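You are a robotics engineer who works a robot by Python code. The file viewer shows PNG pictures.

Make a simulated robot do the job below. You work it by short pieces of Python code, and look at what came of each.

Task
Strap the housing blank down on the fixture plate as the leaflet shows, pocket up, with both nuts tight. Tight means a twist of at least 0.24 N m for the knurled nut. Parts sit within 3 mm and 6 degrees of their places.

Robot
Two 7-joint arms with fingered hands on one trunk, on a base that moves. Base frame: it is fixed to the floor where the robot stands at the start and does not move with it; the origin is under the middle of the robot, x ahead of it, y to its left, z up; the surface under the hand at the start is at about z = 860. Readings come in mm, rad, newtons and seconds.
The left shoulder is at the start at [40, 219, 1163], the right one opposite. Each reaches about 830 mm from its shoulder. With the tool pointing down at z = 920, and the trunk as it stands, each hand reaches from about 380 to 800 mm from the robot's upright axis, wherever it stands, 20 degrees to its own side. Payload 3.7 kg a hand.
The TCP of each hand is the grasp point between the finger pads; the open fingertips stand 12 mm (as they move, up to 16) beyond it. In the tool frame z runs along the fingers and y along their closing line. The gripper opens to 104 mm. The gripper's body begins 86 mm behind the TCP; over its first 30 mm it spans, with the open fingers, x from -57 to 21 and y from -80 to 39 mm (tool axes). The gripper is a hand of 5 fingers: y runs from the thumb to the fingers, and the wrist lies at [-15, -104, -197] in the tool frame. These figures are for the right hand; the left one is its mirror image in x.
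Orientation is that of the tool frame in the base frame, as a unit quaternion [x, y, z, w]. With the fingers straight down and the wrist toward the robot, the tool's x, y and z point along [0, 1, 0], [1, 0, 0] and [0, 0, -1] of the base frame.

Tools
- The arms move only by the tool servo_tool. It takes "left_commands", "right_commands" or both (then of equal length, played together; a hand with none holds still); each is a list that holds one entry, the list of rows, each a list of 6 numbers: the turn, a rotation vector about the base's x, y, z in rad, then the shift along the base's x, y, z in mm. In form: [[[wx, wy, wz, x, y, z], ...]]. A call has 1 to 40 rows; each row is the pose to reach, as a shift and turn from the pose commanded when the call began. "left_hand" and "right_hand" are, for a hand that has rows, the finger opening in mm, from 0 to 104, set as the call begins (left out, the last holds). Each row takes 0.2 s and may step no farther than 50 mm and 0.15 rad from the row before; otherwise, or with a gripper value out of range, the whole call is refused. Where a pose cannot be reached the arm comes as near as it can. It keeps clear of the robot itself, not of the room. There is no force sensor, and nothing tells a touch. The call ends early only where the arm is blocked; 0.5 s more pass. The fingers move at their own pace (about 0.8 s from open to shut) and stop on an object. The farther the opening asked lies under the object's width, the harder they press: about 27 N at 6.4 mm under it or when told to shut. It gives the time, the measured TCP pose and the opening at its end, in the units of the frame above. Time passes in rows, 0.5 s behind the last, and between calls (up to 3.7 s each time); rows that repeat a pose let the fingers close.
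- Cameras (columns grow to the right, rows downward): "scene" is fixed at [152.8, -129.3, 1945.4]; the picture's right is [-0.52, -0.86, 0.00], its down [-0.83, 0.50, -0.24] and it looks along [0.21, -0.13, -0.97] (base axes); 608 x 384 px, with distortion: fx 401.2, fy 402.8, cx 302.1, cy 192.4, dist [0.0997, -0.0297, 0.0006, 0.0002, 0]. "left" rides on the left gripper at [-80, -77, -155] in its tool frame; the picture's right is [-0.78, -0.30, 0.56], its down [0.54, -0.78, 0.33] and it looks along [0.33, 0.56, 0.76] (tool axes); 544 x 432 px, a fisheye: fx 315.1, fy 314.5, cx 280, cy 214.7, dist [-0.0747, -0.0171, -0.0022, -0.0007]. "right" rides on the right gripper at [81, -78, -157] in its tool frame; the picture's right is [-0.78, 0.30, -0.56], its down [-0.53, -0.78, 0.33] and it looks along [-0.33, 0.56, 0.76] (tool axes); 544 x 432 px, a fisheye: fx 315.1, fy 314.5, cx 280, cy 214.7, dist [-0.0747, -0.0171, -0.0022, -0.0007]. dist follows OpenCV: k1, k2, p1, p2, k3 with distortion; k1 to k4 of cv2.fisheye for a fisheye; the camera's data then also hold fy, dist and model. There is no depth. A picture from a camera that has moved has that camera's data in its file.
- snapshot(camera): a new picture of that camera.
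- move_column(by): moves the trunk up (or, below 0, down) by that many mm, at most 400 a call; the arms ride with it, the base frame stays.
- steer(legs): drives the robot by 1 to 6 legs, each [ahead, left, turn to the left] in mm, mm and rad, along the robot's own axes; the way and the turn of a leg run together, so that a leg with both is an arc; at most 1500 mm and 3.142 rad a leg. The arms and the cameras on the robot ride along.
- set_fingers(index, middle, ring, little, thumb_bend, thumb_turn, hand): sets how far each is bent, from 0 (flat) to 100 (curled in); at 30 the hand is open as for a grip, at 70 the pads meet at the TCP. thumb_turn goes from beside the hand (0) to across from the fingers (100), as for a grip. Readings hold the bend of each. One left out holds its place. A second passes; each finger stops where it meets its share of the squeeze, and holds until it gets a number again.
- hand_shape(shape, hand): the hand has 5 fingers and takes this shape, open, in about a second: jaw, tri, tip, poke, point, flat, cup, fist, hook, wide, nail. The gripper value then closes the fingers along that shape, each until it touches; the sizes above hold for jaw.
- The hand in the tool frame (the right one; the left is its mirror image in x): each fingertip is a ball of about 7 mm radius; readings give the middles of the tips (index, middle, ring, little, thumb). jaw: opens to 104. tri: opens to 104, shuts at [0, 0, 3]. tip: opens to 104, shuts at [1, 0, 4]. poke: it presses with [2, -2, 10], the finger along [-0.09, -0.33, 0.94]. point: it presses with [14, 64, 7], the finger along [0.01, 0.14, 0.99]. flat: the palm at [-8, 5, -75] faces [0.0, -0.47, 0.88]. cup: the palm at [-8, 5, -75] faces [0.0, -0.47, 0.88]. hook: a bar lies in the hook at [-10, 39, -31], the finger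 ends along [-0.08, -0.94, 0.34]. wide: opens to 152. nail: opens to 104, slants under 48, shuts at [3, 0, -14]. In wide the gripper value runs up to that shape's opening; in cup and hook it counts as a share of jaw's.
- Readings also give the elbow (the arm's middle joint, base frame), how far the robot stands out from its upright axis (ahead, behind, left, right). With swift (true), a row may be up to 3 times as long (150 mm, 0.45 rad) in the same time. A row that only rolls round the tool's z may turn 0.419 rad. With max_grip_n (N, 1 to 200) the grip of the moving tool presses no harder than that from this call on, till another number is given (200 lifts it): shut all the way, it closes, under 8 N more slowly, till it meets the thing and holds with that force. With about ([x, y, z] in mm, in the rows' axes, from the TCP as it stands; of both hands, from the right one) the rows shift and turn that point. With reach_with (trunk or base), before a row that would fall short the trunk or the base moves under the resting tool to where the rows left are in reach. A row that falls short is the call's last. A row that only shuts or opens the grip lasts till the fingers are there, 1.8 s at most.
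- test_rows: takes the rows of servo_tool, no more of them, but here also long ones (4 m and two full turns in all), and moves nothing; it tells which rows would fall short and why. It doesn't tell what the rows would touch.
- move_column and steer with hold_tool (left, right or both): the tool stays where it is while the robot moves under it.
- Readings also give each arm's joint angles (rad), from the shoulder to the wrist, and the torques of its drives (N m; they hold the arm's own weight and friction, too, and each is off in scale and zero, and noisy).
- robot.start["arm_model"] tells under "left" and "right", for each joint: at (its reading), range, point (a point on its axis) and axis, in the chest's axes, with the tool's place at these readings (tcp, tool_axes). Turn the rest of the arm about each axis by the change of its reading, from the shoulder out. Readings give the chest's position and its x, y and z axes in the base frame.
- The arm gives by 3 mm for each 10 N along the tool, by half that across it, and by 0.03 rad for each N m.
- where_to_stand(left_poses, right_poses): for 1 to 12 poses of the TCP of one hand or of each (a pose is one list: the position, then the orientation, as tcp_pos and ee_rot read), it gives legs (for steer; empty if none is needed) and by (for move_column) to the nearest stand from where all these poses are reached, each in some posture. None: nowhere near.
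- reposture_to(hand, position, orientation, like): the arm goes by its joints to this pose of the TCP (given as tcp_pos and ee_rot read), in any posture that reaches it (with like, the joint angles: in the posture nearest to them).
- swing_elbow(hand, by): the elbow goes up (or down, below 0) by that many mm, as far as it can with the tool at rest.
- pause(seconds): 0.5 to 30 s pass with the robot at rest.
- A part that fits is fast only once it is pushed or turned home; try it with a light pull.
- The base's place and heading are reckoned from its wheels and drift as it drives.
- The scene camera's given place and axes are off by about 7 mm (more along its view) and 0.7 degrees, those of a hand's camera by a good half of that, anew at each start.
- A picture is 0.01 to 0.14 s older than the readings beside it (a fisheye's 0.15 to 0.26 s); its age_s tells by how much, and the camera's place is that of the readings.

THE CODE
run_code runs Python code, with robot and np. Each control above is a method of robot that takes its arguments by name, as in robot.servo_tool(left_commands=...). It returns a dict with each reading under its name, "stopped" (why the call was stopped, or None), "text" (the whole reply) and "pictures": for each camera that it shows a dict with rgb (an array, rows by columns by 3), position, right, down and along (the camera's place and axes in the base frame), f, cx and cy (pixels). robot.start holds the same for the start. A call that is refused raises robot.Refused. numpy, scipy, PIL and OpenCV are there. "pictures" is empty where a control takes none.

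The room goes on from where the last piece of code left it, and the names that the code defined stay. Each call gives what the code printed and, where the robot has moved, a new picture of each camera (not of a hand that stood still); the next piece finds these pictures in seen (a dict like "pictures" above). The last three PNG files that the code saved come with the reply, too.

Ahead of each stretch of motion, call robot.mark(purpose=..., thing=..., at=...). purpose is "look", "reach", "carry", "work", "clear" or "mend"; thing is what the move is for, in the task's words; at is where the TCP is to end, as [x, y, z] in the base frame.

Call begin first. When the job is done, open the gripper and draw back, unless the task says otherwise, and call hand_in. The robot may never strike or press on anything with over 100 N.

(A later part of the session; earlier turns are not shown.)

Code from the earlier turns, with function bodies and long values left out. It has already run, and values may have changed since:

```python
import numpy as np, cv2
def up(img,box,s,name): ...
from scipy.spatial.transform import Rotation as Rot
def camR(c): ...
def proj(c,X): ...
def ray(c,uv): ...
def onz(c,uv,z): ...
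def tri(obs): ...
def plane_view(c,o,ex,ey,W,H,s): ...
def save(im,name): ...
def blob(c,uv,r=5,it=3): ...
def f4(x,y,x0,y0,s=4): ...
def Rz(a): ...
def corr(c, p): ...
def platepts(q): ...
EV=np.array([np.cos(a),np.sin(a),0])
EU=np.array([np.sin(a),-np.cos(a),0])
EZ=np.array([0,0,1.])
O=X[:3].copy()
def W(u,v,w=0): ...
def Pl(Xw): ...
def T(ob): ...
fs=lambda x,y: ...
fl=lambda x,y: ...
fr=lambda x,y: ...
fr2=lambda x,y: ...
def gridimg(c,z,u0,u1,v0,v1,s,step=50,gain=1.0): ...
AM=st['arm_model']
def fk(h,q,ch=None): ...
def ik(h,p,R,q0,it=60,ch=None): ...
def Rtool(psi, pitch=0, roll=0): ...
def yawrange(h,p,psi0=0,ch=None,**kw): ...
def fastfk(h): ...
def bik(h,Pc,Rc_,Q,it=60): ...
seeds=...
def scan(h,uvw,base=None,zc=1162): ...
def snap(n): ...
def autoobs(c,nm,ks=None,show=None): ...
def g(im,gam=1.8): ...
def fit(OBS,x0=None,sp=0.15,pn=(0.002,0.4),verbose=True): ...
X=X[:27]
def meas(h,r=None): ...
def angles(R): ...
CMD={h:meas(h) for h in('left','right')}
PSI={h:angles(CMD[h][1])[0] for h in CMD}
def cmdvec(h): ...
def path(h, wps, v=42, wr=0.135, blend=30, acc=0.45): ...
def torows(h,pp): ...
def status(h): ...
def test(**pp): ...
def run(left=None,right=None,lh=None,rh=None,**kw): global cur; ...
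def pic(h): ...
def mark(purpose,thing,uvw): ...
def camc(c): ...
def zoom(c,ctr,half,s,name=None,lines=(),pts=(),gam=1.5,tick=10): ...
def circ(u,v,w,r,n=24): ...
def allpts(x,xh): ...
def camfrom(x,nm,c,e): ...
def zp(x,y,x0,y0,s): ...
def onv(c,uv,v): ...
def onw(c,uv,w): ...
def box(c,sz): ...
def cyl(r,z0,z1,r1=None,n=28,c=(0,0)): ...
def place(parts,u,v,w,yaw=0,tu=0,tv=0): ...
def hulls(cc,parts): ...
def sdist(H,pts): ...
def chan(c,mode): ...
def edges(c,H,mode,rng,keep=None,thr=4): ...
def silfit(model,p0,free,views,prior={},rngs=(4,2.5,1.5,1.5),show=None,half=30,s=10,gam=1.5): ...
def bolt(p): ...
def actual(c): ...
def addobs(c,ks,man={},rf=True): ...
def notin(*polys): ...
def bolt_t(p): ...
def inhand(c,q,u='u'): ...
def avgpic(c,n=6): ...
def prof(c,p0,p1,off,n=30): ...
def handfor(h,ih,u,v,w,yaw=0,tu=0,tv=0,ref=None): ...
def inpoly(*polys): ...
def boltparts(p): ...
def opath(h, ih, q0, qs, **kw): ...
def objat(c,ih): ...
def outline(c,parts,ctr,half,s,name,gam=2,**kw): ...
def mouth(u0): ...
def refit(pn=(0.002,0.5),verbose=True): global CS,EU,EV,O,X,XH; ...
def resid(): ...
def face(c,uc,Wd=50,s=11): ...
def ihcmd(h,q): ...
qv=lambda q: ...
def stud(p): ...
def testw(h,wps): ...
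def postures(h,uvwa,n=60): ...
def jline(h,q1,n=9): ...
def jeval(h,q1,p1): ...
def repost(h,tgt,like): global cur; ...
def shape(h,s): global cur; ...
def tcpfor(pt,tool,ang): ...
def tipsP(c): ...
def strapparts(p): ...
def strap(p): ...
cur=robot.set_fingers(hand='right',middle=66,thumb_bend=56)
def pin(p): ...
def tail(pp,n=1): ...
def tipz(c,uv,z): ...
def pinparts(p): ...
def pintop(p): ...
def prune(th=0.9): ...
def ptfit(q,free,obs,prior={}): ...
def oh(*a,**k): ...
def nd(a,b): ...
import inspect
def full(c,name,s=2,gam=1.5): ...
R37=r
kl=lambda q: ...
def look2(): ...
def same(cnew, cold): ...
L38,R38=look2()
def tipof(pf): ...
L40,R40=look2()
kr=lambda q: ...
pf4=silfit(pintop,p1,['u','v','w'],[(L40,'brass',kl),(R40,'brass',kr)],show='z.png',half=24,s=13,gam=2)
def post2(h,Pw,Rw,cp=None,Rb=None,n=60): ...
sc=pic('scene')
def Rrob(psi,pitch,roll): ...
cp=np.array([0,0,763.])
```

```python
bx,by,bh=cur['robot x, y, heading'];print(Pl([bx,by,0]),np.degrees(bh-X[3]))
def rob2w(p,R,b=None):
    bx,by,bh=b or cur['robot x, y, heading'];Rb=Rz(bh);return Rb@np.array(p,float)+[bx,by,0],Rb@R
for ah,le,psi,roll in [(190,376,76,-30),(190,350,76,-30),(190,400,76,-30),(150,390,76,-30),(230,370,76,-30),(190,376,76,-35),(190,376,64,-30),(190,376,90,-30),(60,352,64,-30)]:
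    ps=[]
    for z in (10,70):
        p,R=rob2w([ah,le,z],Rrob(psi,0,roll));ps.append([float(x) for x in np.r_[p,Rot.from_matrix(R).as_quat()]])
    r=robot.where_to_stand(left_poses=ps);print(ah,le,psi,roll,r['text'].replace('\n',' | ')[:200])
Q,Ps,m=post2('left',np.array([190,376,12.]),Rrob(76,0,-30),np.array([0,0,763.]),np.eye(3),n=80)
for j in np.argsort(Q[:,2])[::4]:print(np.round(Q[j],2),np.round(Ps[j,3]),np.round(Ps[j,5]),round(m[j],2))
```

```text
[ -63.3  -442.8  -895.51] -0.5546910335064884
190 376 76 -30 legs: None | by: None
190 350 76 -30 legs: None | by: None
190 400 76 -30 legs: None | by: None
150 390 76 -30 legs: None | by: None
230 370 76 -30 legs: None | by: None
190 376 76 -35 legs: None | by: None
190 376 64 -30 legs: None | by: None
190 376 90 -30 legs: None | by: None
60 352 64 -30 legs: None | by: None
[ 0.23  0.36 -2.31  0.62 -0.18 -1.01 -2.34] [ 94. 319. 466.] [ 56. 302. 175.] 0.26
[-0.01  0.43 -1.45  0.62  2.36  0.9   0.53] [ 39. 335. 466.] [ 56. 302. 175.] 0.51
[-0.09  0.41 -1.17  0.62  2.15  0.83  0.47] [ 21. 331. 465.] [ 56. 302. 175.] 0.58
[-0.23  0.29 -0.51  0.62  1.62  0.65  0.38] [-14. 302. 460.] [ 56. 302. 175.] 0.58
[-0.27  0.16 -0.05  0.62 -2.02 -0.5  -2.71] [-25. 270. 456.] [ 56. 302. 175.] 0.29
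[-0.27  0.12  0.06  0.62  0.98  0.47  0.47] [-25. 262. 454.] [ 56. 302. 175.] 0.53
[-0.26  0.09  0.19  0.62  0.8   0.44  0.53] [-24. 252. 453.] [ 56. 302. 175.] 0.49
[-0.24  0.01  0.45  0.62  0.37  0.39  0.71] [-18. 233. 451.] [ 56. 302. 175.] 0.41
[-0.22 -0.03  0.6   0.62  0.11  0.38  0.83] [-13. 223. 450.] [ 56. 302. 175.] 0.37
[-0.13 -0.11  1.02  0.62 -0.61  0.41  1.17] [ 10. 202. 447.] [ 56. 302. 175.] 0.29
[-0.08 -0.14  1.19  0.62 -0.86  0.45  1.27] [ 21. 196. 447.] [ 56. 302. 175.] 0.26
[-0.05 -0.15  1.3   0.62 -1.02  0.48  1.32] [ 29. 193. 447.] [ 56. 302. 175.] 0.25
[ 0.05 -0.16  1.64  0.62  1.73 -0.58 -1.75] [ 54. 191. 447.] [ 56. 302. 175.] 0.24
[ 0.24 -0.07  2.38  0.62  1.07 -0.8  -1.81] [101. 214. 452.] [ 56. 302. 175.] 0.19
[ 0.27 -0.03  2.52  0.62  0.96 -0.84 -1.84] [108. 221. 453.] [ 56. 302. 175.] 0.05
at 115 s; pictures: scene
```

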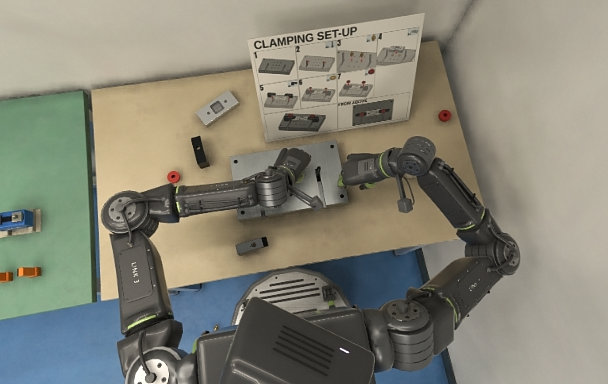

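```python
import time
t0=time.time()
def wts(ah,le,psi,pitch,roll,zs=(11,),h='left'):
    ps=[]
    for z in zs:
        p,R=rob2w([ah,le,z],Rrob(psi,pitch,roll));ps.append([float(x) for x in np.r_[p,Rot.from_matrix(R).as_quat()]])
    r=robot.where_to_stand(**{h+'_poses':ps});return r['legs'],r['by']
for psi in (0,40,76,110,150):
    print(psi,[(roll,wts(190,376,psi,0,roll)) for roll in (-25,-20,-15,-10,0,15,25,35)])
print(time.time()-t0)
```

```text
0 [(-25, (None, None)), (-20, ([[-225.0, 525.0, 0.0], [0.0, 0.0, -1.571]], -400.0)), (-15, ([[-225.0, 300.0, 0.0], [0.0, 0.0, -1.047]], -400.0)), (-10, ([[0.0, 75.0, 0.0]], -400.0)), (0, ([[0.0, 75.0, 0.0]], -400.0)), (15, ([], -400.0)), (25, ([], -400.0)), (35, (None, None))]
40 [(-25, (None, None)), (-20, ([[0.0, 75.0, 0.0]], -400.0)), (-15, ([[-75.0, 75.0, 0.0]], -400.0)), (-10, ([], -400.0)), (0, ([], -400.0)), (15, ([], -400.0)), (25, ([[75.0, -75.0, 0.0]], -400.0)), (35, (None, None))]
76 [(-25, (None, None)), (-20, ([], -400.0)), (-15, ([], -400.0)), (-10, ([], -400.0)), (0, ([], -400.0)), (15, ([[0.0, 0.0, -0.262]], -400.0)), (25, (None, None)), (35, (None, None))]
110 [(-25, (None, None)), (-20, ([[-150.0, 150.0, 0.0], [0.0, 0.0, -1.047]], -400.0)), (-15, ([[0.0, 0.0, -0.262]], -400.0)), (-10, ([], -400.0)), (0, ([[75.0, 0.0, 0.0]], -400.0)), (15, ([[0.0, 75.0, 0.0], [0.0, 0.0, -0.524]], -400.0)), (25, (None, None)), (35, (None, None))]
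150 [(-25, (None, None)), (-20, (None, None)), (-15, ([[0.0, 75.0, 0.0], [0.0, 0.0, -0.524]], -400.0)), (-10, ([[0.0, 75.0, 0.0], [0.0, 0.0, -0.524]], -400.0)), (0, ([[75.0, 75.0, 0.0]], -400.0)), (15, (None, None)), (25, (None, None)), (35, (None, None))]
10.052013397216797
at 115 s; pictures: scene
```

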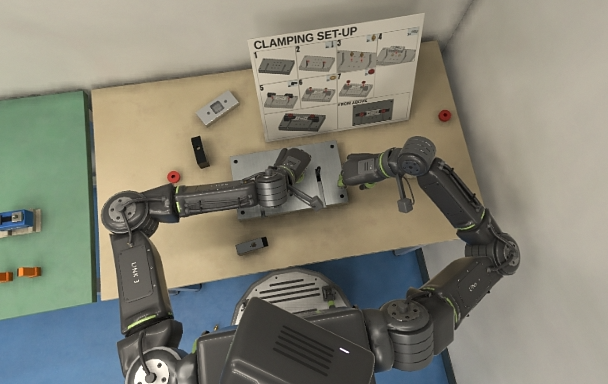

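```python
c0=cmdvec('left');print(c0)
tg=np.array([-20,-75,105,-20,0,0.])
mark('clear','brass pin',tg)
pre=[c0+[-0.3,0,2.5,0,0,0],c0+[-0.5,0,3,0,0,0],c0+[-0.5,0,4,0,0,0]]
sv=CMD['left'];CMD['left']=(W(*pre[-1][:3]),sv[1])
pp=path('left',[dict(p=(c0[0]-0.5,c0[1],66,-35,-2),v=25),tg],blend=25);CMD['left']=sv
pp=np.vstack([pre,pp]);print(np.round(pp,1))
run(left=pp,lh=34)
r=pic('right');avgpic(r,3);R41=r
p1=dict(pf4);p1.update(u=29.93,v=0,w=0)
d=same(R41,R40)
outline(R41,pintop(p1),(30,0,10),(30,24),14,'z.png')
```

```text
[ 32.85   2.71  18.09 -35.    -2.    -0.  ]
[[ 32.5   2.7  20.6 -35.   -2.   -0. ]
 [ 32.3   2.7  21.1 -35.   -2.   -0. ]
 [ 32.3   2.7  22.1 -35.   -2.   -0. ]
 [ 32.3   2.7  26.5 -35.   -2.   -0. ]
 [ 32.3   2.7  39.8 -35.   -2.   -0. ]
 [ 29.7  -1.2  62.1 -34.2  -1.9  -0. ]
 [ 13.5 -25.2  80.  -29.6  -1.3   0. ]
 [ -4.7 -52.3  93.6 -24.4  -0.6   0. ]
 [-16.2 -69.3 102.1 -21.1  -0.1   0. ]
 [-20.  -75.  105.  -20.    0.    0. ]]
t 117.2 rows 10 stopped None
["left joints allow a turn about the tool's z of: [4.189, -1.92]"]
left at [-22.96 -73.85 106.39] [-19.7   -0.1   -0.05] err [-2.96  1.15  1.39] [ 0.08 -0.08  0.3 ] gap 35.0 elbow [-354.  -92.  271.] q [1.567, 0.298, -1.422, 2.194, 1.002, -1.662, 1.494]
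z.png [293. 156.] 14
at 117 s; pictures: scene, left, z.png
```

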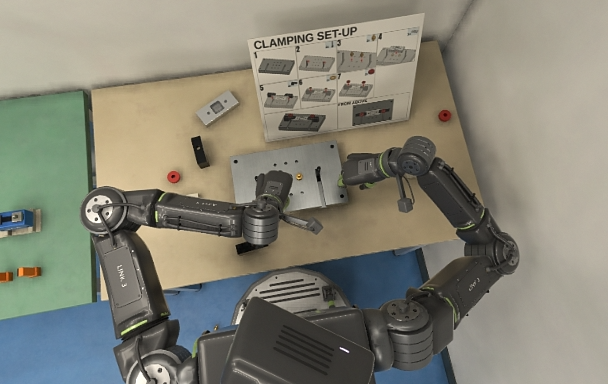

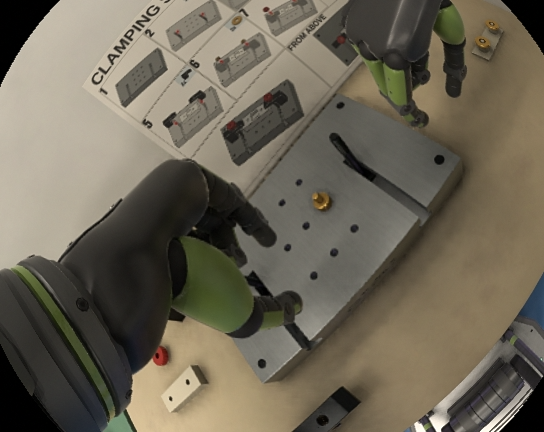

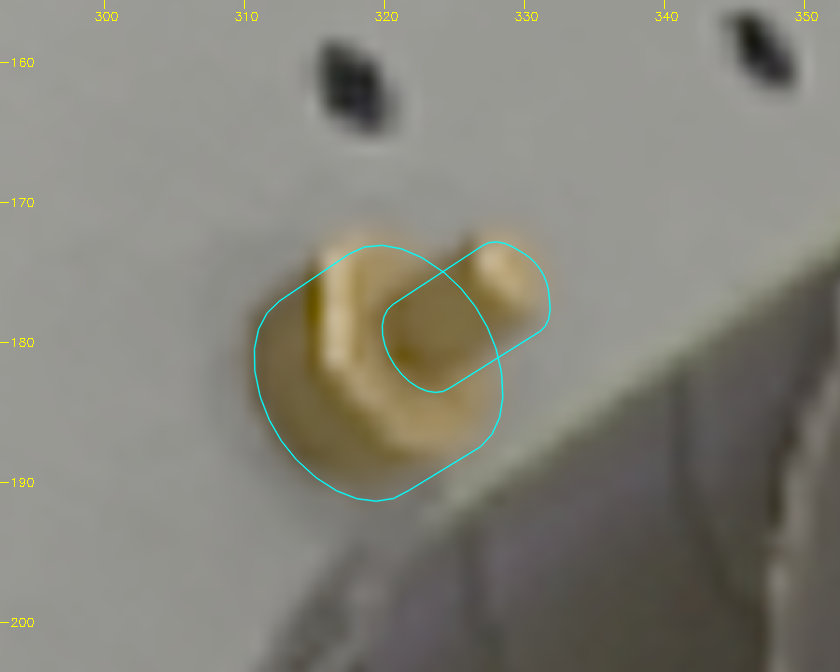

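```python
c=pic('left');avgpic(c,6);L41=c
addobs(L41,['fc','fr','ml','mc','bc','br','FR','BR','FL'],{},rf=False)
addobs(R41,['fl','fc','fr','ml','mc','FL','FR'],{},rf=True)
def pinparts2(p):
    rc,hc,rp,hp,ls,rs=p['rc'],p['hc'],p['rp'],p['hp'],p['ls'],p['rs'];a,b=p['cp'],p['cs']
    return [np.r_[cyl(rc-0.7,0,0.7,rc),cyl(rc,hc-0.7,hc,rc-0.7)],np.r_[cyl(rp,hc,hc+hp-a),cyl(rp,hc+hp-a,hc+hp,rp-a)],np.r_[cyl(rs,-ls+b,0),cyl(rs-b,-ls,-ls+b,rs)]]
def pin2(p): return place(pinparts2(p),p['u'],p['v'],p['w'],0,p.get('tu',0),p.get('tv',0))
p2=dict(p1);p2.update(rs=3.75,cp=1.2,cs=1.2)
PF=silfit(lambda p:pin2(p)[:2],p2,['u','v','rc','hc','rp','hp'],[(L41,'brass'),(R41,'brass')],show='z.png',half=20,s=15,gam=2)
a=zoom(R37,(330,173),(20,20),15,gam=2);b=zoom(R38,(327,176),(20,20),15,gam=2);save(np.hstack([a,b]),'z2.png')
```

```text
plate [ 430.17 -257.38  895.53   -0.36   29.93   44.95  134.86   71.98    0.15] -20.76 [148.73  89.  ] sd [0.25 0.21 0.48]
left [ 0.32 -0.55 -0.12] [  4.27  -0.02 -12.04] sd [0.04 0.04 0.04] [0.35 0.36 0.47]
right [ 0.02  0.33 -0.23] [-0.8  -2.79 -3.3 ] sd [0.04 0.04 0.04] [0.3  0.34 0.52]
cost 287.1 last noise [-0.06 -0.04 -0.09] [ 0.34 -0.03  0.1 ] {'ml': [-0.1, -0.1], 'mc': [-0.0, -0.1], 'fl': [0.2, -0.1], 'fc': [0.1, -0.1], 'fr': [0.0, -0.0], 'FL': [-0.0, 0.7], 'FR': [-0.1, 0.1]}
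{'u': (29.85, 0.11), 'v': (-0.45, 0.14), 'rc': (8.48, 0.1), 'hc': (10.42, 0.37), 'rp': (3.57, 0.22), 'hp': (11.25, 0.48)} n [72, 76] med 0.11
at 117 s; pictures: z.png, z2.png
```

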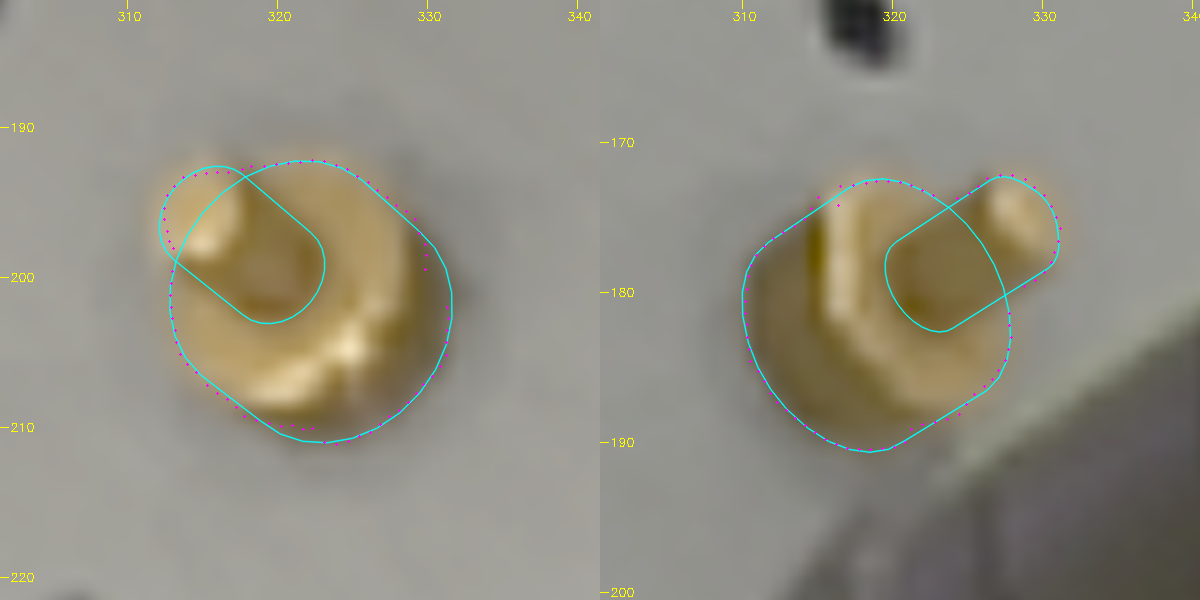

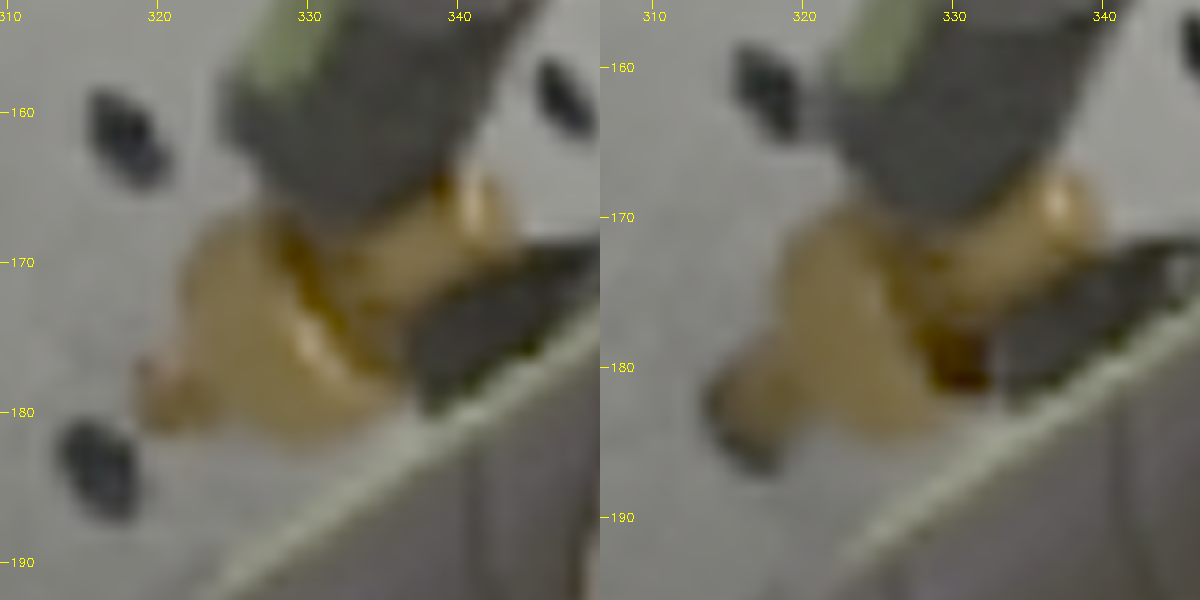

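```python
sc=pic('scene');avgpic(sc,5);S41=sc
pa=onz(camc(sc),(215.8,327.6),9);print(pa,Pl(pa))
bx,by,bh=cur['robot x, y, heading'];th=np.radians(-15)
Rn=Rz(bh+th);bn=np.r_[pa[:2],0]-Rn@[205,376,0];d=Rz(bh).T@(bn-[bx,by,0])
V=np.array([[np.sin(th)/th,-(1-np.cos(th))/th],[(1-np.cos(th))/th,np.sin(th)/th]]);leg=np.r_[np.linalg.solve(V,d[:2]),th];print(Pl(bn),leg)
B0=list(cur['robot x, y, heading']);O0,EU0,EV0=O.copy(),EU.copy(),EV.copy()
robot.mark(purpose='mend',thing='brass pin on the floor',at=[float(x) for x in pa])
def after_base(r):
    global cur
    cur=r
    for h in('left','right'):
        p,R=meas(h);CMD[h]=(p,R);PSI[h]=angles(R)[0];status(h)
    print(r['time_s'],r['stopped'],r['robot x, y, heading'],r['stands out'],r['chest position'],r['trunk travel left (down, up)'])
print([k for k in cur])
after_base(robot.steer(legs=[[float(x) for x in leg]]))
```

```text
[223.01 266.31   9.  ] [-416.28 -379.31 -886.53]
[-109.04 -677.65 -895.53] [-239.69   12.41   -0.26]
['stopped', 'text', 'time_s', 'left_tcp_pos', 'left_ee_rot', 'left_finger_gap', 'left_shape', 'left_bend', 'left_fingertips', 'left_joint angles', 'left_joint torques', 'left_elbow', 'right_tcp_pos', 'right_ee_rot', 'right_finger_gap', 'right_shape', 'right_bend', 'right_fingertips', 'right_joint angles', 'right_joint torques', 'right_elbow', "left joints allow a turn about the tool's z of", 'trunk travel left (down, up)', 'robot x, y, heading', 'stands out', 'chest position', 'chest axes', 'pictures']
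left at [  22.06 -335.53  107.27] [-34.08  -0.11  -0.03] err [0. 0. 0.] [0. 0. 0.] gap 35.0 elbow [-304. -270.  269.] q [1.567, 0.298, -1.422, 2.196, 1.004, -1.663, 1.494]
right at [ 200.86 -370.22   59.77] [63.83  0.    0.  ] err [0. 0. 0.] [0. 0. 0.] gap 30.1 elbow [ 396. -652.  136.] q [0.627, 0.997, -0.4, 2.056, 1.658, -1.508, -0.586]
119.4 None [-165.4, 79.9, -0.622] [446.0, 345.0, 357.0, 562.0] [-169.3, 84.9, 1161.1] [-398.0, 73.0]
at 119 s; pictures: scene, right, left
```

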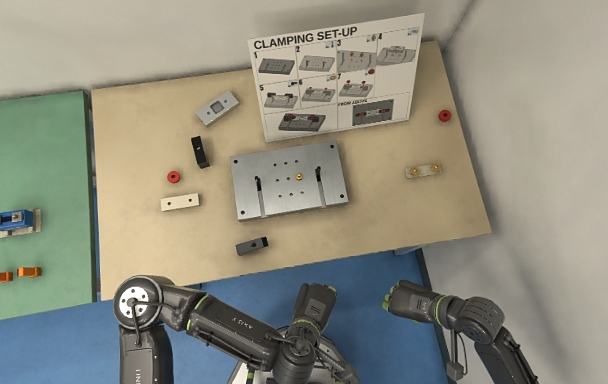

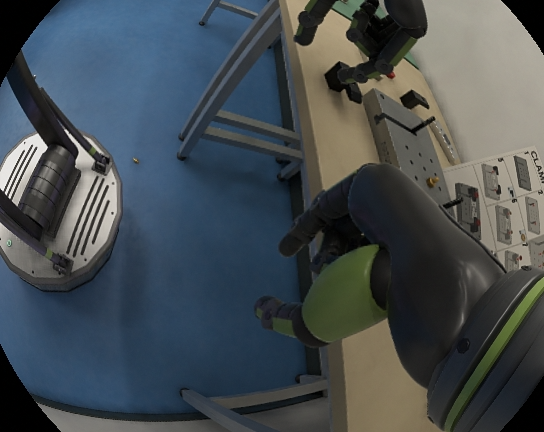

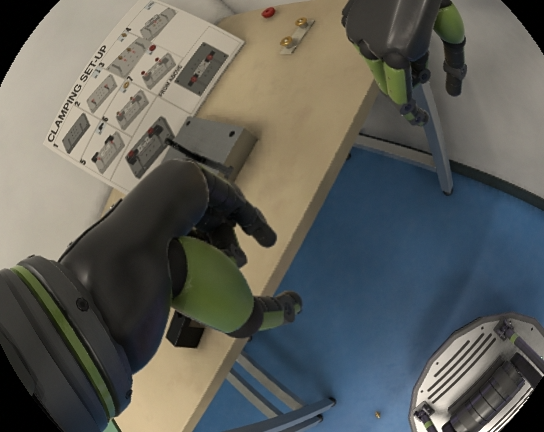

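```python
L42,R42=look2();avgpic(L42,5);avgpic(R42,5)
a=zoom(L42,(378,410),(20,20),14,gam=2);b=zoom(R42,(135,160),(20,20),14,gam=2);save(np.hstack([a,b]),'z.png')
def w2r(p):
    bx,by,bh=cur['robot x, y, heading'];return Rz(bh).T@(np.array(p)-[bx,by,0])
for nm,cc,uv in(('pinL',L42,(378.3,414.5)),('pinR',R42,(135.5,160.5)),('footL',L42,(334,401)),('footR',R42,(181,158))):
    p=onz(camc(cc),uv,9 if nm[0]=='p' else 0);print(nm,p,Pl(p),w2r(p))
a=zoom(L42,(460,370),(80,60),6,gam=1.6);save(a,'l.png')
a=zoom(R42,(110,200),(110,100),4,gam=1.6,tick=20);save(a,'r.png')
```

```text
pinL [218.89 260.33   9.  ] [-409.23 -381.04 -886.53] [207.2  370.55   9.  ]
pinR [220.96 263.23   9.  ] [-412.68 -380.14 -886.53] [207.18 374.11   9.  ]
footL [420.05 247.6    0.  ] [-468.62 -188.43 -895.53] [378.1  477.41   0.  ]
footR [428.32 246.4    0.  ] [-470.43 -180.27 -895.53] [385.51 481.26   0.  ]
at 119 s; pictures: z.png, l.png, r.png
```

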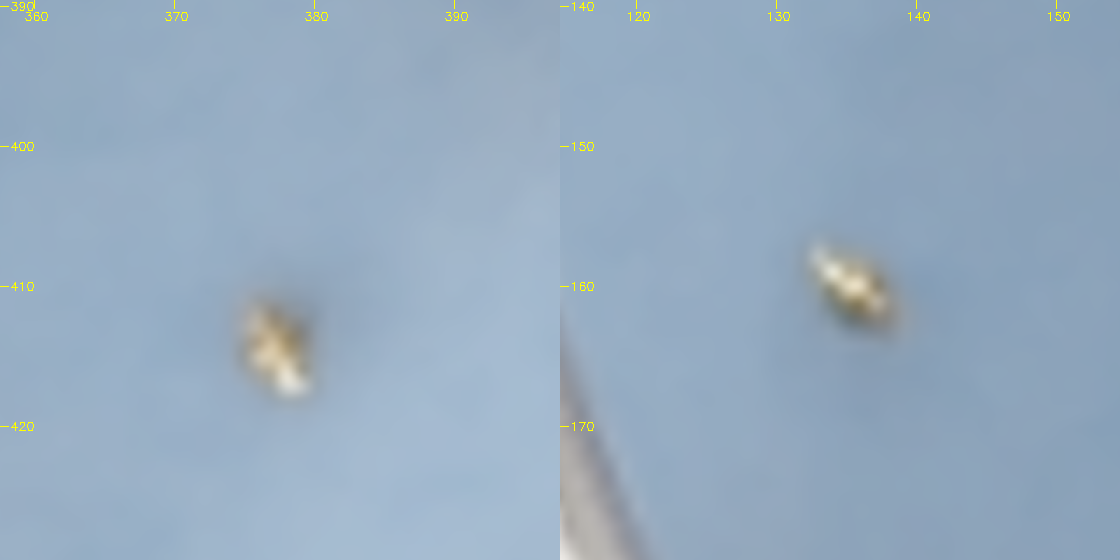

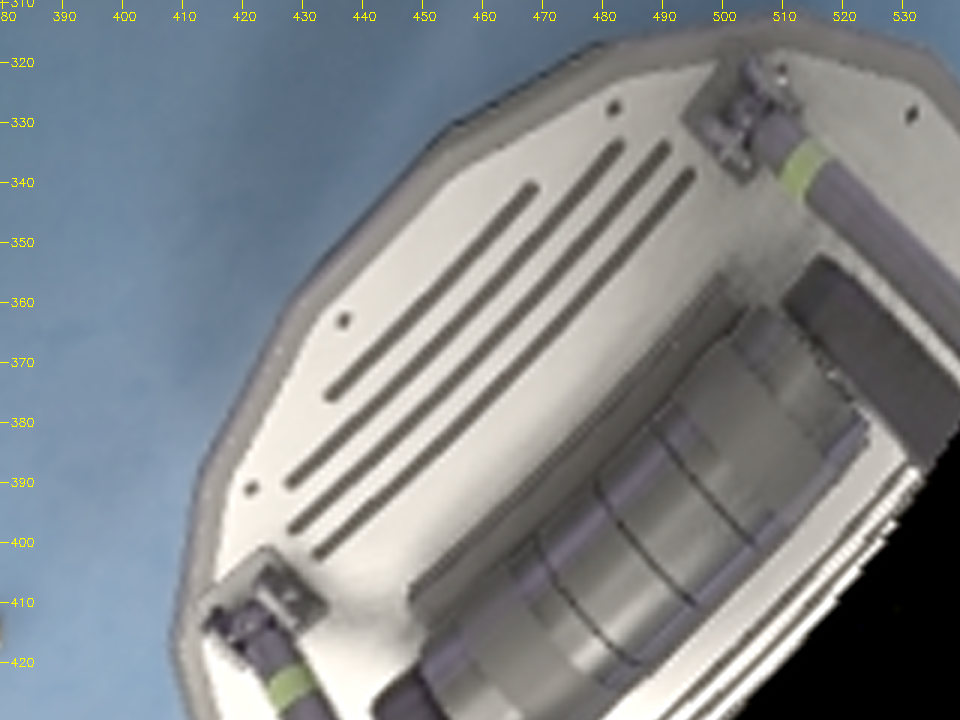

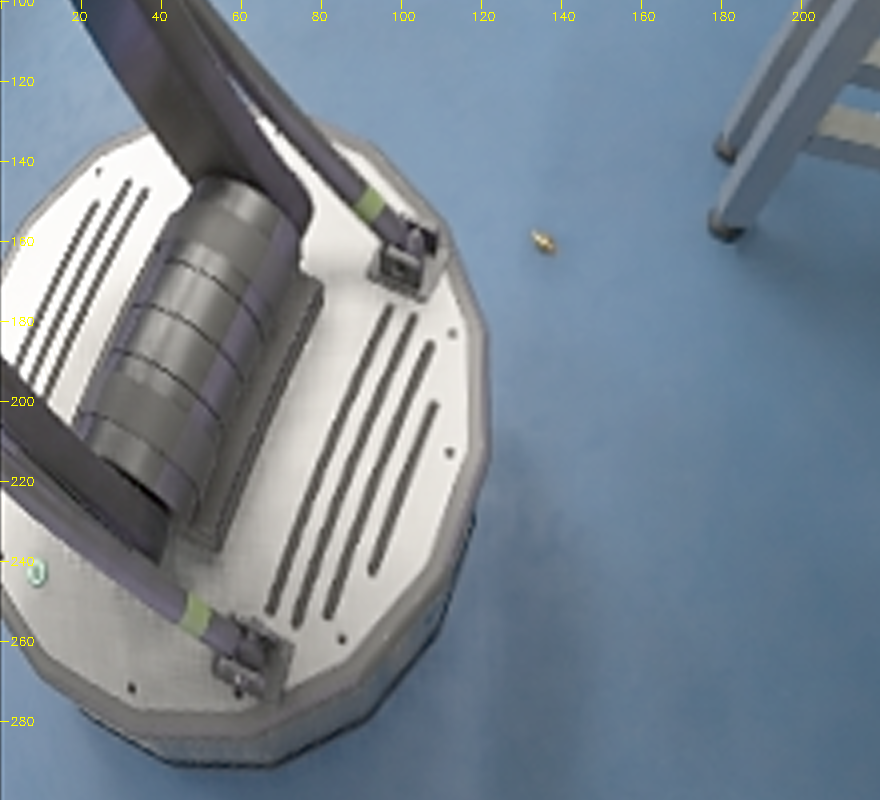

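```python
for cc,a,b in((L42,(376.3,411.5),(378.8,417.6)),(R42,(132.8,157.5),(138,162.7))):
    d=Pl(onz(camc(cc),a,9))-Pl(onz(camc(cc),b,9));print(d,np.degrees(np.arctan2(-d[0],d[1])))
WF=-O[2]
hov=np.array([-415,-384,WF+400+85,60,0,-20])
pp=path('left',[(-200,-400,-60,5,0,-8),hov],v=46,blend=150);print(len(pp))
test(left=pp)
def follow(h,pp,q=None,cp=None):
    q=np.array(cur[h+'_joint angles']) if q is None else q;cp=np.array(cur['chest position']) if cp is None else cp;Rb=np.array(cur['chest axes']).T;out=[]
    for p in pp:
        Q,e,Ps=bik(h,Rb.T@(W(*p[:3])-cp),(Rb.T@Rtool(*p[3:]))[None],q[None],30);q=Q[0];out.append((q.copy(),e[0],Pl(Rb@Ps[0,3]+cp),Pl(Rb@Ps[0,5]+cp)))
    return out
for p,o in list(zip(pp,follow('left',pp)))[::2]:print(np.round(p),np.round(o[0],2),round(o[1],3),np.round(o[2]))
```

```text
[17.   26.05  0.  ] -33.120214622663816
[-19.59 -25.98   0.  ] 142.99071989989523
18
left hand would fall short: row 4, 5, 6, 7, 8, 9, 10, 11, 12, 13, 14, 15, 16, 17, 18 (row 4: joint 4 at its end (1 is at the shoulder); short by 6.0 mm and 0.017 rad; another posture of the arm reaches the last pose; with reach_with the robot looks for a place from which the rows are in reach)
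left fingertips at the last pose, as now bent (base frame): [[240.0, 281.0, 481.0], [201.0, 282.0, 525.0], [188.0, 294.0, 528.0], [178.0, 303.0, 530.0], [201.0, 249.0, 482.0]]
[  15. -338.  102.  -33.   -0.   -0.] [ 1.55  0.31 -1.43  2.21  0.99 -1.67  1.52] 0.0 [-307. -270.  264.]
[ -41. -354.   60.  -23.   -0.   -2.] [ 1.46  0.42 -1.52  2.41  0.86 -1.77  1.77] 0.0 [-343. -273.  234.]
[-110. -374.    8.  -11.   -0.   -5.] [ 1.15  0.5  -1.51  2.46  0.62 -1.94  1.84] 0.116 [-374. -298.  151.]
[-174. -388.  -51.    1.   -0.   -7.] [ 0.68  0.67 -1.45  2.46  0.13 -1.93  1.8 ] 0.179 [-444. -380.   65.]
[-231. -395. -118.   14.   -0.  -10.] [ 0.31  0.95 -1.43  2.46 -0.24 -1.67  2.  ] 0.084 [-534. -463.   76.]
[-280. -394. -191.   26.    0.  -12.] [ 0.17  1.06 -1.44  2.33 -0.35 -1.52  2.31] 0.0 [-562. -489.   97.]
[-326. -391. -266.   37.    0.  -15.] [ 0.08  1.02 -1.42  2.04 -0.41 -1.38  2.6 ] 0.0 [-559. -505.   84.]
[-373. -387. -341.   49.    0.  -18.] [ 0.02  0.92 -1.38  1.71 -0.43 -1.25  2.87] 0.0 [-541. -519.   57.]
[-410. -384. -402.   59.    0.  -20.] [-0.15  0.75 -1.1   1.38 -0.52 -1.06  2.95] 0.0 [-515. -564.   23.]
at 119 s; pictures: scene
```

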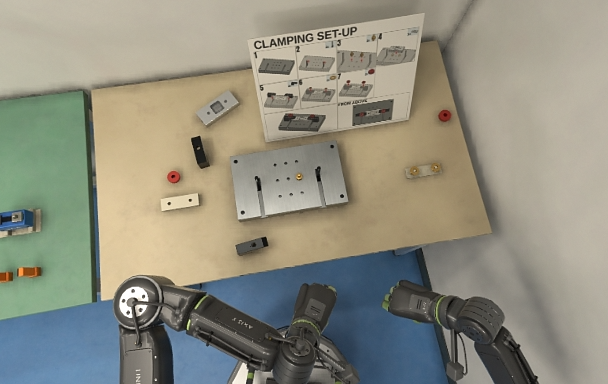

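```python
hov=np.array([-413,-383,WF+398+80,55,0,-20])
Q,Ps,m=post2('left',W(*hov[:3]),Rtool(*hov[3:]),n=200)
q0=np.array(cur['left_joint angles'])
def jpts(h,q):
    tp,R,pts,ax=fk(h,q);s=-1 if h=='left' else 1
    return dict(tcp=Pl(tp),cam=Pl(tp+R@[s*80,-77,-160]),kn=Pl(tp+R@[-s*15,45,-70]),wr=Pl(pts[5]),el=Pl(pts[3]),R=R)
res=[]
for q,mm in zip(Q,m):
    if mm<0.2: continue
    tr=[jpts('left',q0+(q-q0)*t) for t in np.linspace(0,1,21)]
    T=np.array([t['tcp'] for t in tr]);d=T[-1]-T[0];s=np.clip((T-T[0])@d/(d@d),0,1);dev=np.linalg.norm(T-T[0]-s[:,None]*d,axis=1).max()
    allp=np.array([t[k] for t in tr for k in('tcp','cam','kn','wr')]);low=allp[(allp[:,2]<30)&(allp[:,2]>-150)]
    res.append((np.abs(q-q0).sum(),q,dev,low[:,1].max(),allp[:,0].max()))
res.sort(key=lambda r:r[0])
for r in res[::4]:print(np.round(r[1],2),'sum',round(r[0],1),'dev',round(r[2]),'vmax low',round(r[3]),'umax',round(r[4]))
```

```text
[-0.32  0.63 -0.77  1.28 -0.71 -0.87  2.8 ] sum 7.6 dev 220 vmax low -145 umax 58
[-0.47  0.41 -0.33  1.28 -0.87 -0.67  2.52] sum 8.0 dev 244 vmax low -119 umax 86
[-0.5   0.27 -0.11  1.28 -0.92 -0.55  2.36] sum 8.2 dev 258 vmax low -100 umax 103
[-0.5   0.17  0.03  1.28 -0.95 -0.47  2.23] sum 8.4 dev 268 vmax low -87 umax 114
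[-0.41 -0.16  0.52  1.28 -0.62 -0.19  1.4 ] sum 8.5 dev 306 vmax low -40 umax 143
[-0.5   0.12  0.1   1.28 -0.95 -0.42  2.15] sum 8.5 dev 275 vmax low -79 umax 119
[-0.4  -0.18  0.57  1.28 -0.52 -0.17  1.25] sum 8.6 dev 306 vmax low -36 umax 145
[-0.39 -0.18  0.57  1.28 -0.5  -0.17  1.23] sum 8.6 dev 306 vmax low -35 umax 146
[-0.48  0.02  0.25  1.28 -0.92 -0.33  1.98] sum 8.7 dev 287 vmax low -64 umax 129
[-0.39 -0.2   0.6   1.28 -0.44 -0.16  1.15] sum 8.7 dev 306 vmax low -33 umax 147
[ 0.03  0.77 -1.43  1.28  2.66  1.06 -0.01] sum 8.8 dev 190 vmax low -256 umax 98
[ 0.53  0.64 -2.34  1.28 -0.13 -1.19 -2.7 ] sum 9.0 dev 159 vmax low -216 umax 42
[-0.13  0.73 -1.14  1.28  2.56  0.99 -0.15] sum 9.2 dev 190 vmax low -223 umax 104
[-0.5   0.15  0.06  1.28  2.19  0.45 -0.95] sum 10.4 dev 221 vmax low -119 umax 137
[-0.49  0.05  0.21  1.28  2.21  0.36 -1.11] sum 10.7 dev 231 vmax low -104 umax 139
at 119 s; pictures: none, as the robot has not moved
```

```python
pp=path('left',[(0,-385,-170,-25,0,0),(-270,-430,-350,10,0,-5)],v=47,blend=130);print(len(pp))
test(left=pp)
fo=follow('left',pp)
for p,o in list(zip(pp,fo))[::2]:print(np.round(p),np.round(o[0],2),round(o[1],3),np.round(o[2]),np.round(o[3]))
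q0=fo[-1][0];res=[]
for q,mm in zip(Q,m):
    if mm<0.2 or q[5]<0: continue
    tr=[jpts('left',q0+(q-q0)*t) for t in np.linspace(0,1,21)]
    T=np.array([t['tcp'] for t in tr]);d=T[-1]-T[0];s=np.clip((T-T[0])@d/(d@d),0,1);dev=np.linalg.norm(T-T[0]-s[:,None]*d,axis=1).max()
    allp=np.array([t[k] for t in tr for k in('tcp','cam','kn','wr')])
    res.append((np.abs(q-q0).sum(),q,dev,allp[:,1].max(),T[:,2].min()))
res.sort(key=lambda r:r[0])
for r in res[::2]:print(np.round(r[1],2),'sum',round(r[0],1),'dev',round(r[2]),'vmax',round(r[3]),'wmin',round(r[4]))
```

```text
15
every row is in reach
left fingertips at the last pose, as now bent (base frame): [[150.0, 141.0, 541.0], [124.0, 160.0, 591.0], [124.0, 177.0, 598.0], [125.0, 190.0, 603.0], [101.0, 151.0, 542.0]]
[  21. -337.   97.  -34.   -0.   -0.] [ 1.55  0.29 -1.45  2.19  0.97 -1.66  1.51] 0.0 [-302. -270.  262.] [ -49. -416.  294.]
[  15. -351.   22.  -31.   -0.   -0.] [ 1.42  0.28 -1.62  2.23  0.75 -1.64  1.63] 0.0 [-299. -274.  217.] [ -52. -433.  219.]
[   7. -367.  -70.  -28.   -0.   -0.] [ 1.25  0.26 -1.82  2.17  0.48 -1.6   1.76] 0.0 [-297. -288.  162.] [ -56. -452.  128.]
[ -24. -384. -155.  -23.   -0.   -0.] [ 1.07  0.29 -1.99  2.08  0.24 -1.57  1.91] 0.0 [-313. -311.  111.] [ -79. -474.   42.]
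[ -84. -399. -224.  -14.   -0.   -2.] [ 0.91  0.39 -2.11  2.02  0.03 -1.54  2.09] 0.0 [-354. -337.   75.] [-129. -495.  -27.]
[-160. -412. -276.   -4.    0.   -3.] [ 0.78  0.53 -2.18  1.96 -0.14 -1.5   2.29] 0.0 [-406. -367.   58.] [-192. -514.  -80.]
[-236. -424. -327.    6.    0.   -4.] [ 0.65  0.64 -2.21  1.82 -0.28 -1.42  2.52] 0.0 [-445. -398.   49.] [-255. -531. -132.]
[-270. -430. -350.   10.    0.   -5.] [ 0.59  0.68 -2.22  1.74 -0.32 -1.37  2.64] 0.0 [-458. -412.   45.] [-283. -538. -155.]
[ 0.03  0.77 -1.43  1.28  2.66  1.06 -0.01] sum 9.9 dev 216 vmax -372 wmin -418
[ 0.    0.76 -1.38  1.28  2.64  1.05 -0.04] sum 10.0 dev 216 vmax -371 wmin -418
[-0.06  0.75 -1.26  1.28  2.6   1.02 -0.09] sum 10.2 dev 217 vmax -368 wmin -418
[-0.13  0.73 -1.13  1.28  2.55  0.99 -0.15] sum 10.3 dev 219 vmax -365 wmin -418
[-0.46  0.43 -0.36  1.28  2.29  0.69 -0.6 ] sum 11.5 dev 253 vmax -325 wmin -418
[-0.5   0.14  0.07  1.28  2.19  0.44 -0.95] sum 12.3 dev 301 vmax -275 wmin -418
[-0.5   0.11  0.12  1.28  2.19  0.41 -1.01] sum 12.4 dev 309 vmax -267 wmin -418
[-0.47 -0.01  0.3   1.28  2.24  0.3  -1.24] sum 12.8 dev 335 vmax -238 wmin -418
[-0.44 -0.1   0.42  1.28  2.35  0.23 -1.47] sum 13.3 dev 357 vmax -215 wmin -418
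at 119 s; pictures: scene
```

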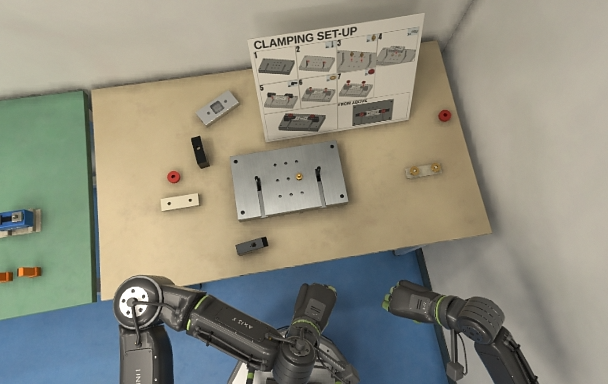

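```python
q0=np.array(cur['left_joint angles']);res=[]
for du,dv,dw in [(0,0,0),(0,-40,0),(0,-80,0),(-40,-60,0),(0,-40,-30),(-40,-100,0)]:
    hv=hov+[du,dv,dw,0,0,0]
    Q,Ps,m=post2('left',W(*hv[:3]),Rtool(*hv[3:]),n=160)
    for q,mm in zip(Q,m):
        if mm<0.2: continue
        tr=[jpts('left',q0+(q-q0)*t) for t in np.linspace(0,1,21)]
        T=np.array([t['tcp'] for t in tr]);d=T[-1]-T[0];s=np.clip((T-T[0])@d/(d@d),0,1);dev=np.linalg.norm(T-T[0]-s[:,None]*d,axis=1).max()
        allp=np.array([t[k] for t in tr for k in('tcp','cam','kn','wr')]);low=allp[(allp[:,2]<20)&(allp[:,2]>-170)]
        if dev<192:res.append((low[:,1].max(),q,dev,np.abs(q-q0).sum(),(du,dv,dw),allp[:,0].max()))
res.sort(key=lambda r:r[0])
for r in res[:40:2]:print(r[4],np.round(r[1],2),'sum',round(r[3],1),'dev',round(r[2]),'vmax low',round(r[0]),'umax',round(r[5]))
q=res[0][1]
for t in np.linspace(0,1,11):
    j=jpts('left',q0+(q-q0)*t);print({k:np.round(j[k]).astype(int).tolist() for k in('tcp','cam','wr','el')},np.round(j['R'][:,2]@np.c_[EU,EV,EZ],2))
```

```text
(0, -40, 0) [-0.07  0.76 -1.39  1.31  2.58  1.1   0.02] sum 8.8 dev 191 vmax low -271 umax 100
(0, 0, 0) [ 0.03  0.77 -1.43  1.28  2.66  1.06 -0.01] sum 8.8 dev 190 vmax low -243 umax 98
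(0, 0, 0) [ 0.03  0.77 -1.42  1.28  2.65  1.06 -0.02] sum 8.8 dev 190 vmax low -243 umax 98
(0, 0, 0) [ 0.    0.76 -1.38  1.28  2.64  1.05 -0.04] sum 8.9 dev 190 vmax low -239 umax 99
(-40, -100, 0) [ 0.33  0.66 -2.35  1.28 -0.26 -1.31 -2.55] sum 9.1 dev 180 vmax low -237 umax 42
(0, -40, 0) [-0.27  0.7  -1.03  1.31  2.44  1.   -0.14] sum 9.3 dev 190 vmax low -236 umax 108
(-40, -100, 0) [ 0.29  0.69 -2.27  1.28 -0.31 -1.3  -2.59] sum 9.2 dev 185 vmax low -232 umax 42
(-40, -100, 0) [ 0.25  0.71 -2.18  1.28 -0.35 -1.29 -2.63] sum 9.3 dev 189 vmax low -227 umax 42
(0, -40, 0) [ 0.47  0.63 -2.35  1.31 -0.15 -1.27 -2.65] sum 8.9 dev 162 vmax low -225 umax 42
(0, -40, -30) [ 0.38  0.56 -2.29  1.12 -0.17 -1.18 -2.65] sum 9.2 dev 169 vmax low -223 umax 42
(0, 0, 0) [-0.13  0.73 -1.13  1.28  2.55  0.99 -0.15] sum 9.2 dev 190 vmax low -222 umax 105
(-40, -60, 0) [ 0.38  0.71 -2.29  1.28 -0.27 -1.23 -2.62] sum 9.2 dev 179 vmax low -221 umax 42
(0, -40, 0) [ 0.44  0.65 -2.28  1.31 -0.19 -1.26 -2.69] sum 9.0 dev 166 vmax low -221 umax 42
(0, -40, -30) [ 0.37  0.57 -2.25  1.12 -0.19 -1.17 -2.67] sum 9.2 dev 172 vmax low -221 umax 42
(0, -40, 0) [ 0.42  0.66 -2.26  1.31 -0.2  -1.26 -2.7 ] sum 9.0 dev 167 vmax low -219 umax 42
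(0, -40, -30) [ 0.32  0.6  -2.15  1.12 -0.24 -1.16 -2.72] sum 9.3 dev 178 vmax low -214 umax 42
(0, 0, 0) [ 0.53  0.64 -2.34  1.28 -0.13 -1.19 -2.7 ] sum 9.0 dev 159 vmax low -211 umax 42
(0, 0, 0) [ 0.47  0.69 -2.2   1.28 -0.19 -1.18 -2.78] sum 9.1 dev 167 vmax low -202 umax 42
{'tcp': [19, -337, 108], 'cam': [42, -446, 268], 'wr': [-52, -415, 305], 'el': [-305, -270, 268]} [ 0.  0. -1.]
{'tcp': [38, -381, 58], 'cam': [40, -430, 246], 'wr': [-49, -377, 264], 'el': [-320, -274, 218]} [ 0.03 -0.34 -0.94]
{'tcp': [59, -419, 32], 'cam': [33, -405, 225], 'wr': [-53, -345, 211], 'el': [-338, -286, 171]} [ 0.12 -0.63 -0.77]
{'tcp': [81, -434, 20], 'cam': [18, -371, 193], 'wr': [-65, -323, 149], 'el': [-357, -305, 129]} [ 0.27 -0.8  -0.54]
{'tcp': [97, -419, 4], 'cam': [-6, -337, 147], 'wr': [-85, -314, 80], 'el': [-378, -331, 91]} [ 0.48 -0.83 -0.29]
{'tcp': [97, -381, -33], 'cam': [-41, -311, 85], 'wr': [-114, -319, 9], 'el': [-399, -362, 61]} [ 0.71 -0.7  -0.12]
{'tcp': [69, -334, -101], 'cam': [-86, -303, 13], 'wr': [-151, -339, -61], 'el': [-422, -397, 37]} [ 0.89 -0.44 -0.07]
{'tcp': [2, -302, -194], 'cam': [-139, -314, -61], 'wr': [-197, -375, -124], 'el': [-445, -435, 22]} [ 0.97 -0.13 -0.18]
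{'tcp': [-106, -301, -296], 'cam': [-198, -345, -130], 'wr': [-251, -424, -177], 'el': [-468, -473, 14]} [ 0.89  0.14 -0.43]
{'tcp': [-250, -343, -380], 'cam': [-264, -391, -191], 'wr': [-310, -483, -216], 'el': [-490, -512, 14]} [ 0.62  0.29 -0.73]
{'tcp': [-413, -423, -418], 'cam': [-338, -450, -240], 'wr': [-374, -550, -237], 'el': [-512, -548, 22]} [ 0.2   0.28 -0.94]
at 119 s; pictures: none, as the robot has not moved
```

```python
from scipy.interpolate import PchipInterpolator
def jrows(h,qs,vmax=46,wmax=0.14,acc=0.45):
    qs=np.array(qs);s=np.r_[0,np.cumsum(np.linalg.norm(np.diff(qs,axis=0),axis=1))];f=PchipInterpolator(s/s[-1],qs)
    ts=np.linspace(0,1,241);F=[fk(h,f(t)) for t in ts]
    P=np.array([x[0] for x in F]);R=Rot.from_matrix([x[1] for x in F])
    dp=CMD[h][0]-P[0];dr=(Rot.from_matrix(CMD[h][1])*R[0].inv()).as_rotvec()
    P=P+dp*(1-ts)[:,None];R=Rot.from_rotvec(dr*(1-ts)[:,None])*R
    ds=np.maximum(np.linalg.norm(np.diff(P,axis=0),axis=1)/vmax,(R[1:]*R[:-1].inv()).magnitude()/wmax);S_=np.r_[0,np.cumsum(ds)];S=S_[-1]
    ta=min(1/acc,np.sqrt(S/acc));vm=acc*ta;Tt=S/vm+ta;N=int(np.ceil(Tt));t=np.arange(1,N+1)/N*Tt
    ss=np.where(t<ta,0.5*acc*t*t,np.where(t>Tt-ta,S-0.5*acc*(Tt-t)**2,0.5*acc*ta*ta+vm*(t-ta)))
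    tt=np.clip(np.interp(ss,S_,ts),0,1);from scipy.spatial.transform import Slerp
    Rr=Slerp(ts,R)(tt);Pr=np.array([np.interp(tt,ts,P[:,k]) for k in range(3)]).T
    out=[];last=PSI[h]
    for p,r in zip(Pr,Rr):
        a=angles(r.as_matrix());a[0]+=360*np.round((last-a[0])/360);last=a[0];out.append(np.r_[Pl(p),a])
    return np.array(out),f(tt)
def clear(h,Qs):
    tr=[jpts(h,q) for q in Qs];allp=np.array([t[k] for t in tr for k in('tcp','cam','kn','wr')]);return 'vmax',round(allp[:,1].max()),'umax',round(allp[:,0].max())
def short(**pp):
    r=robot.test_rows(**{h+'_commands':[torows(h,p)] for h,p in pp.items()});return r['text'].split('\n')[0][:260]
q0=np.array(cur['left_joint angles'])
Q,Ps,m=post2('left',W(*hov[:3]),Rtool(*hov[3:]),n=200)
for q3 in (-1.43,-1.0):
  k=[i for i in range(len(Q)) if Q[i,5]>0 and Q[i,4]>0];qf=Q[k[np.argmin(np.abs(Q[k,2]-q3))]];print(np.round(qf,2))
  for qa in ([1.0,0.35,-1.8,2.05,0.7,-1.3,1.55],[0.9,0.4,-1.6,2.05,1.0,-1.2,1.4]):
    for qb in ([0.35,0.6,-1.6,1.7,1.6,0,1.0],[0.2,0.6,-1.3,1.7,2.0,0,0.6]):
        pp,Qs=jrows('left',[q0,qa,qb,qf]);print(len(pp),clear('left',Qs),short(left=pp[:40]))
```

```text
[ 0.03  0.77 -1.43  1.28  2.66  1.06 -0.01]
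34 ('vmax', -290, 'umax', 47) every row is in reach
35 ('vmax', -290, 'umax', 56) every row is in reach
31 ('vmax', -293, 'umax', 43) every row is in reach
33 ('vmax', -292, 'umax', 55) every row is in reach
[-0.13  0.73 -1.13  1.28  2.55  0.99 -0.15]
34 ('vmax', -290, 'umax', 47) every row is in reach
35 ('vmax', -290, 'umax', 54) every row is in reach
31 ('vmax', -293, 'umax', 43) every row is in reach
33 ('vmax', -292, 'umax', 53) every row is in reach
at 119 s; pictures: scene
```

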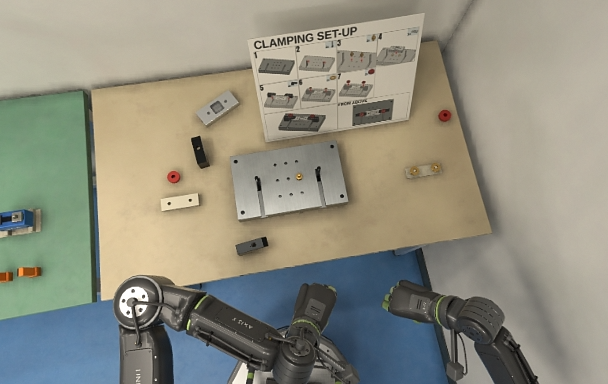

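```python
qf=Q[k[np.argmin(np.abs(Q[k,2]+1.43))]]
pp,Qs=jrows('left',[q0,[0.9,0.4,-1.6,2.05,1.0,-1.2,1.4],[0.35,0.6,-1.6,1.7,1.6,0,1.0],qf]);print(np.round(pp[::3]))
for roll in (-20,-25,-28,-31,-34):
    fin=np.array([-411,-380,WF+398+12,55,0,roll]);ex=np.array([pp[-1]+(fin-pp[-1])*t for t in (0.25,0.5,0.75,0.9,1)])
    print(roll,short(left=np.vstack([pp,ex])))
```

```text
[[  22. -338.   98.  -34.    1.   -1.]
 [  11. -390.   -8.  -34.   18.   -8.]
 [  -2. -482. -105.  -30.   36.  -20.]
 [  13. -552. -144.  -15.   53.  -37.]
 [  30. -574. -153.   14.   74.  -46.]
 [  31. -542. -180.   45.   89.  -46.]
 [ -14. -483. -246.   63.   82.  -45.]
 [-101. -428. -319.   66.   61.  -45.]
 [-214. -393. -376.   60.   34.  -41.]
 [-337. -380. -409.   55.   11.  -30.]
 [-413. -383. -418.   55.    0.  -20.]]
-20 every row is in reach
-25 every row is in reach
-28 every row is in reach
-31 every row is in reach
-34 every row is in reach
at 119 s; pictures: scene
```

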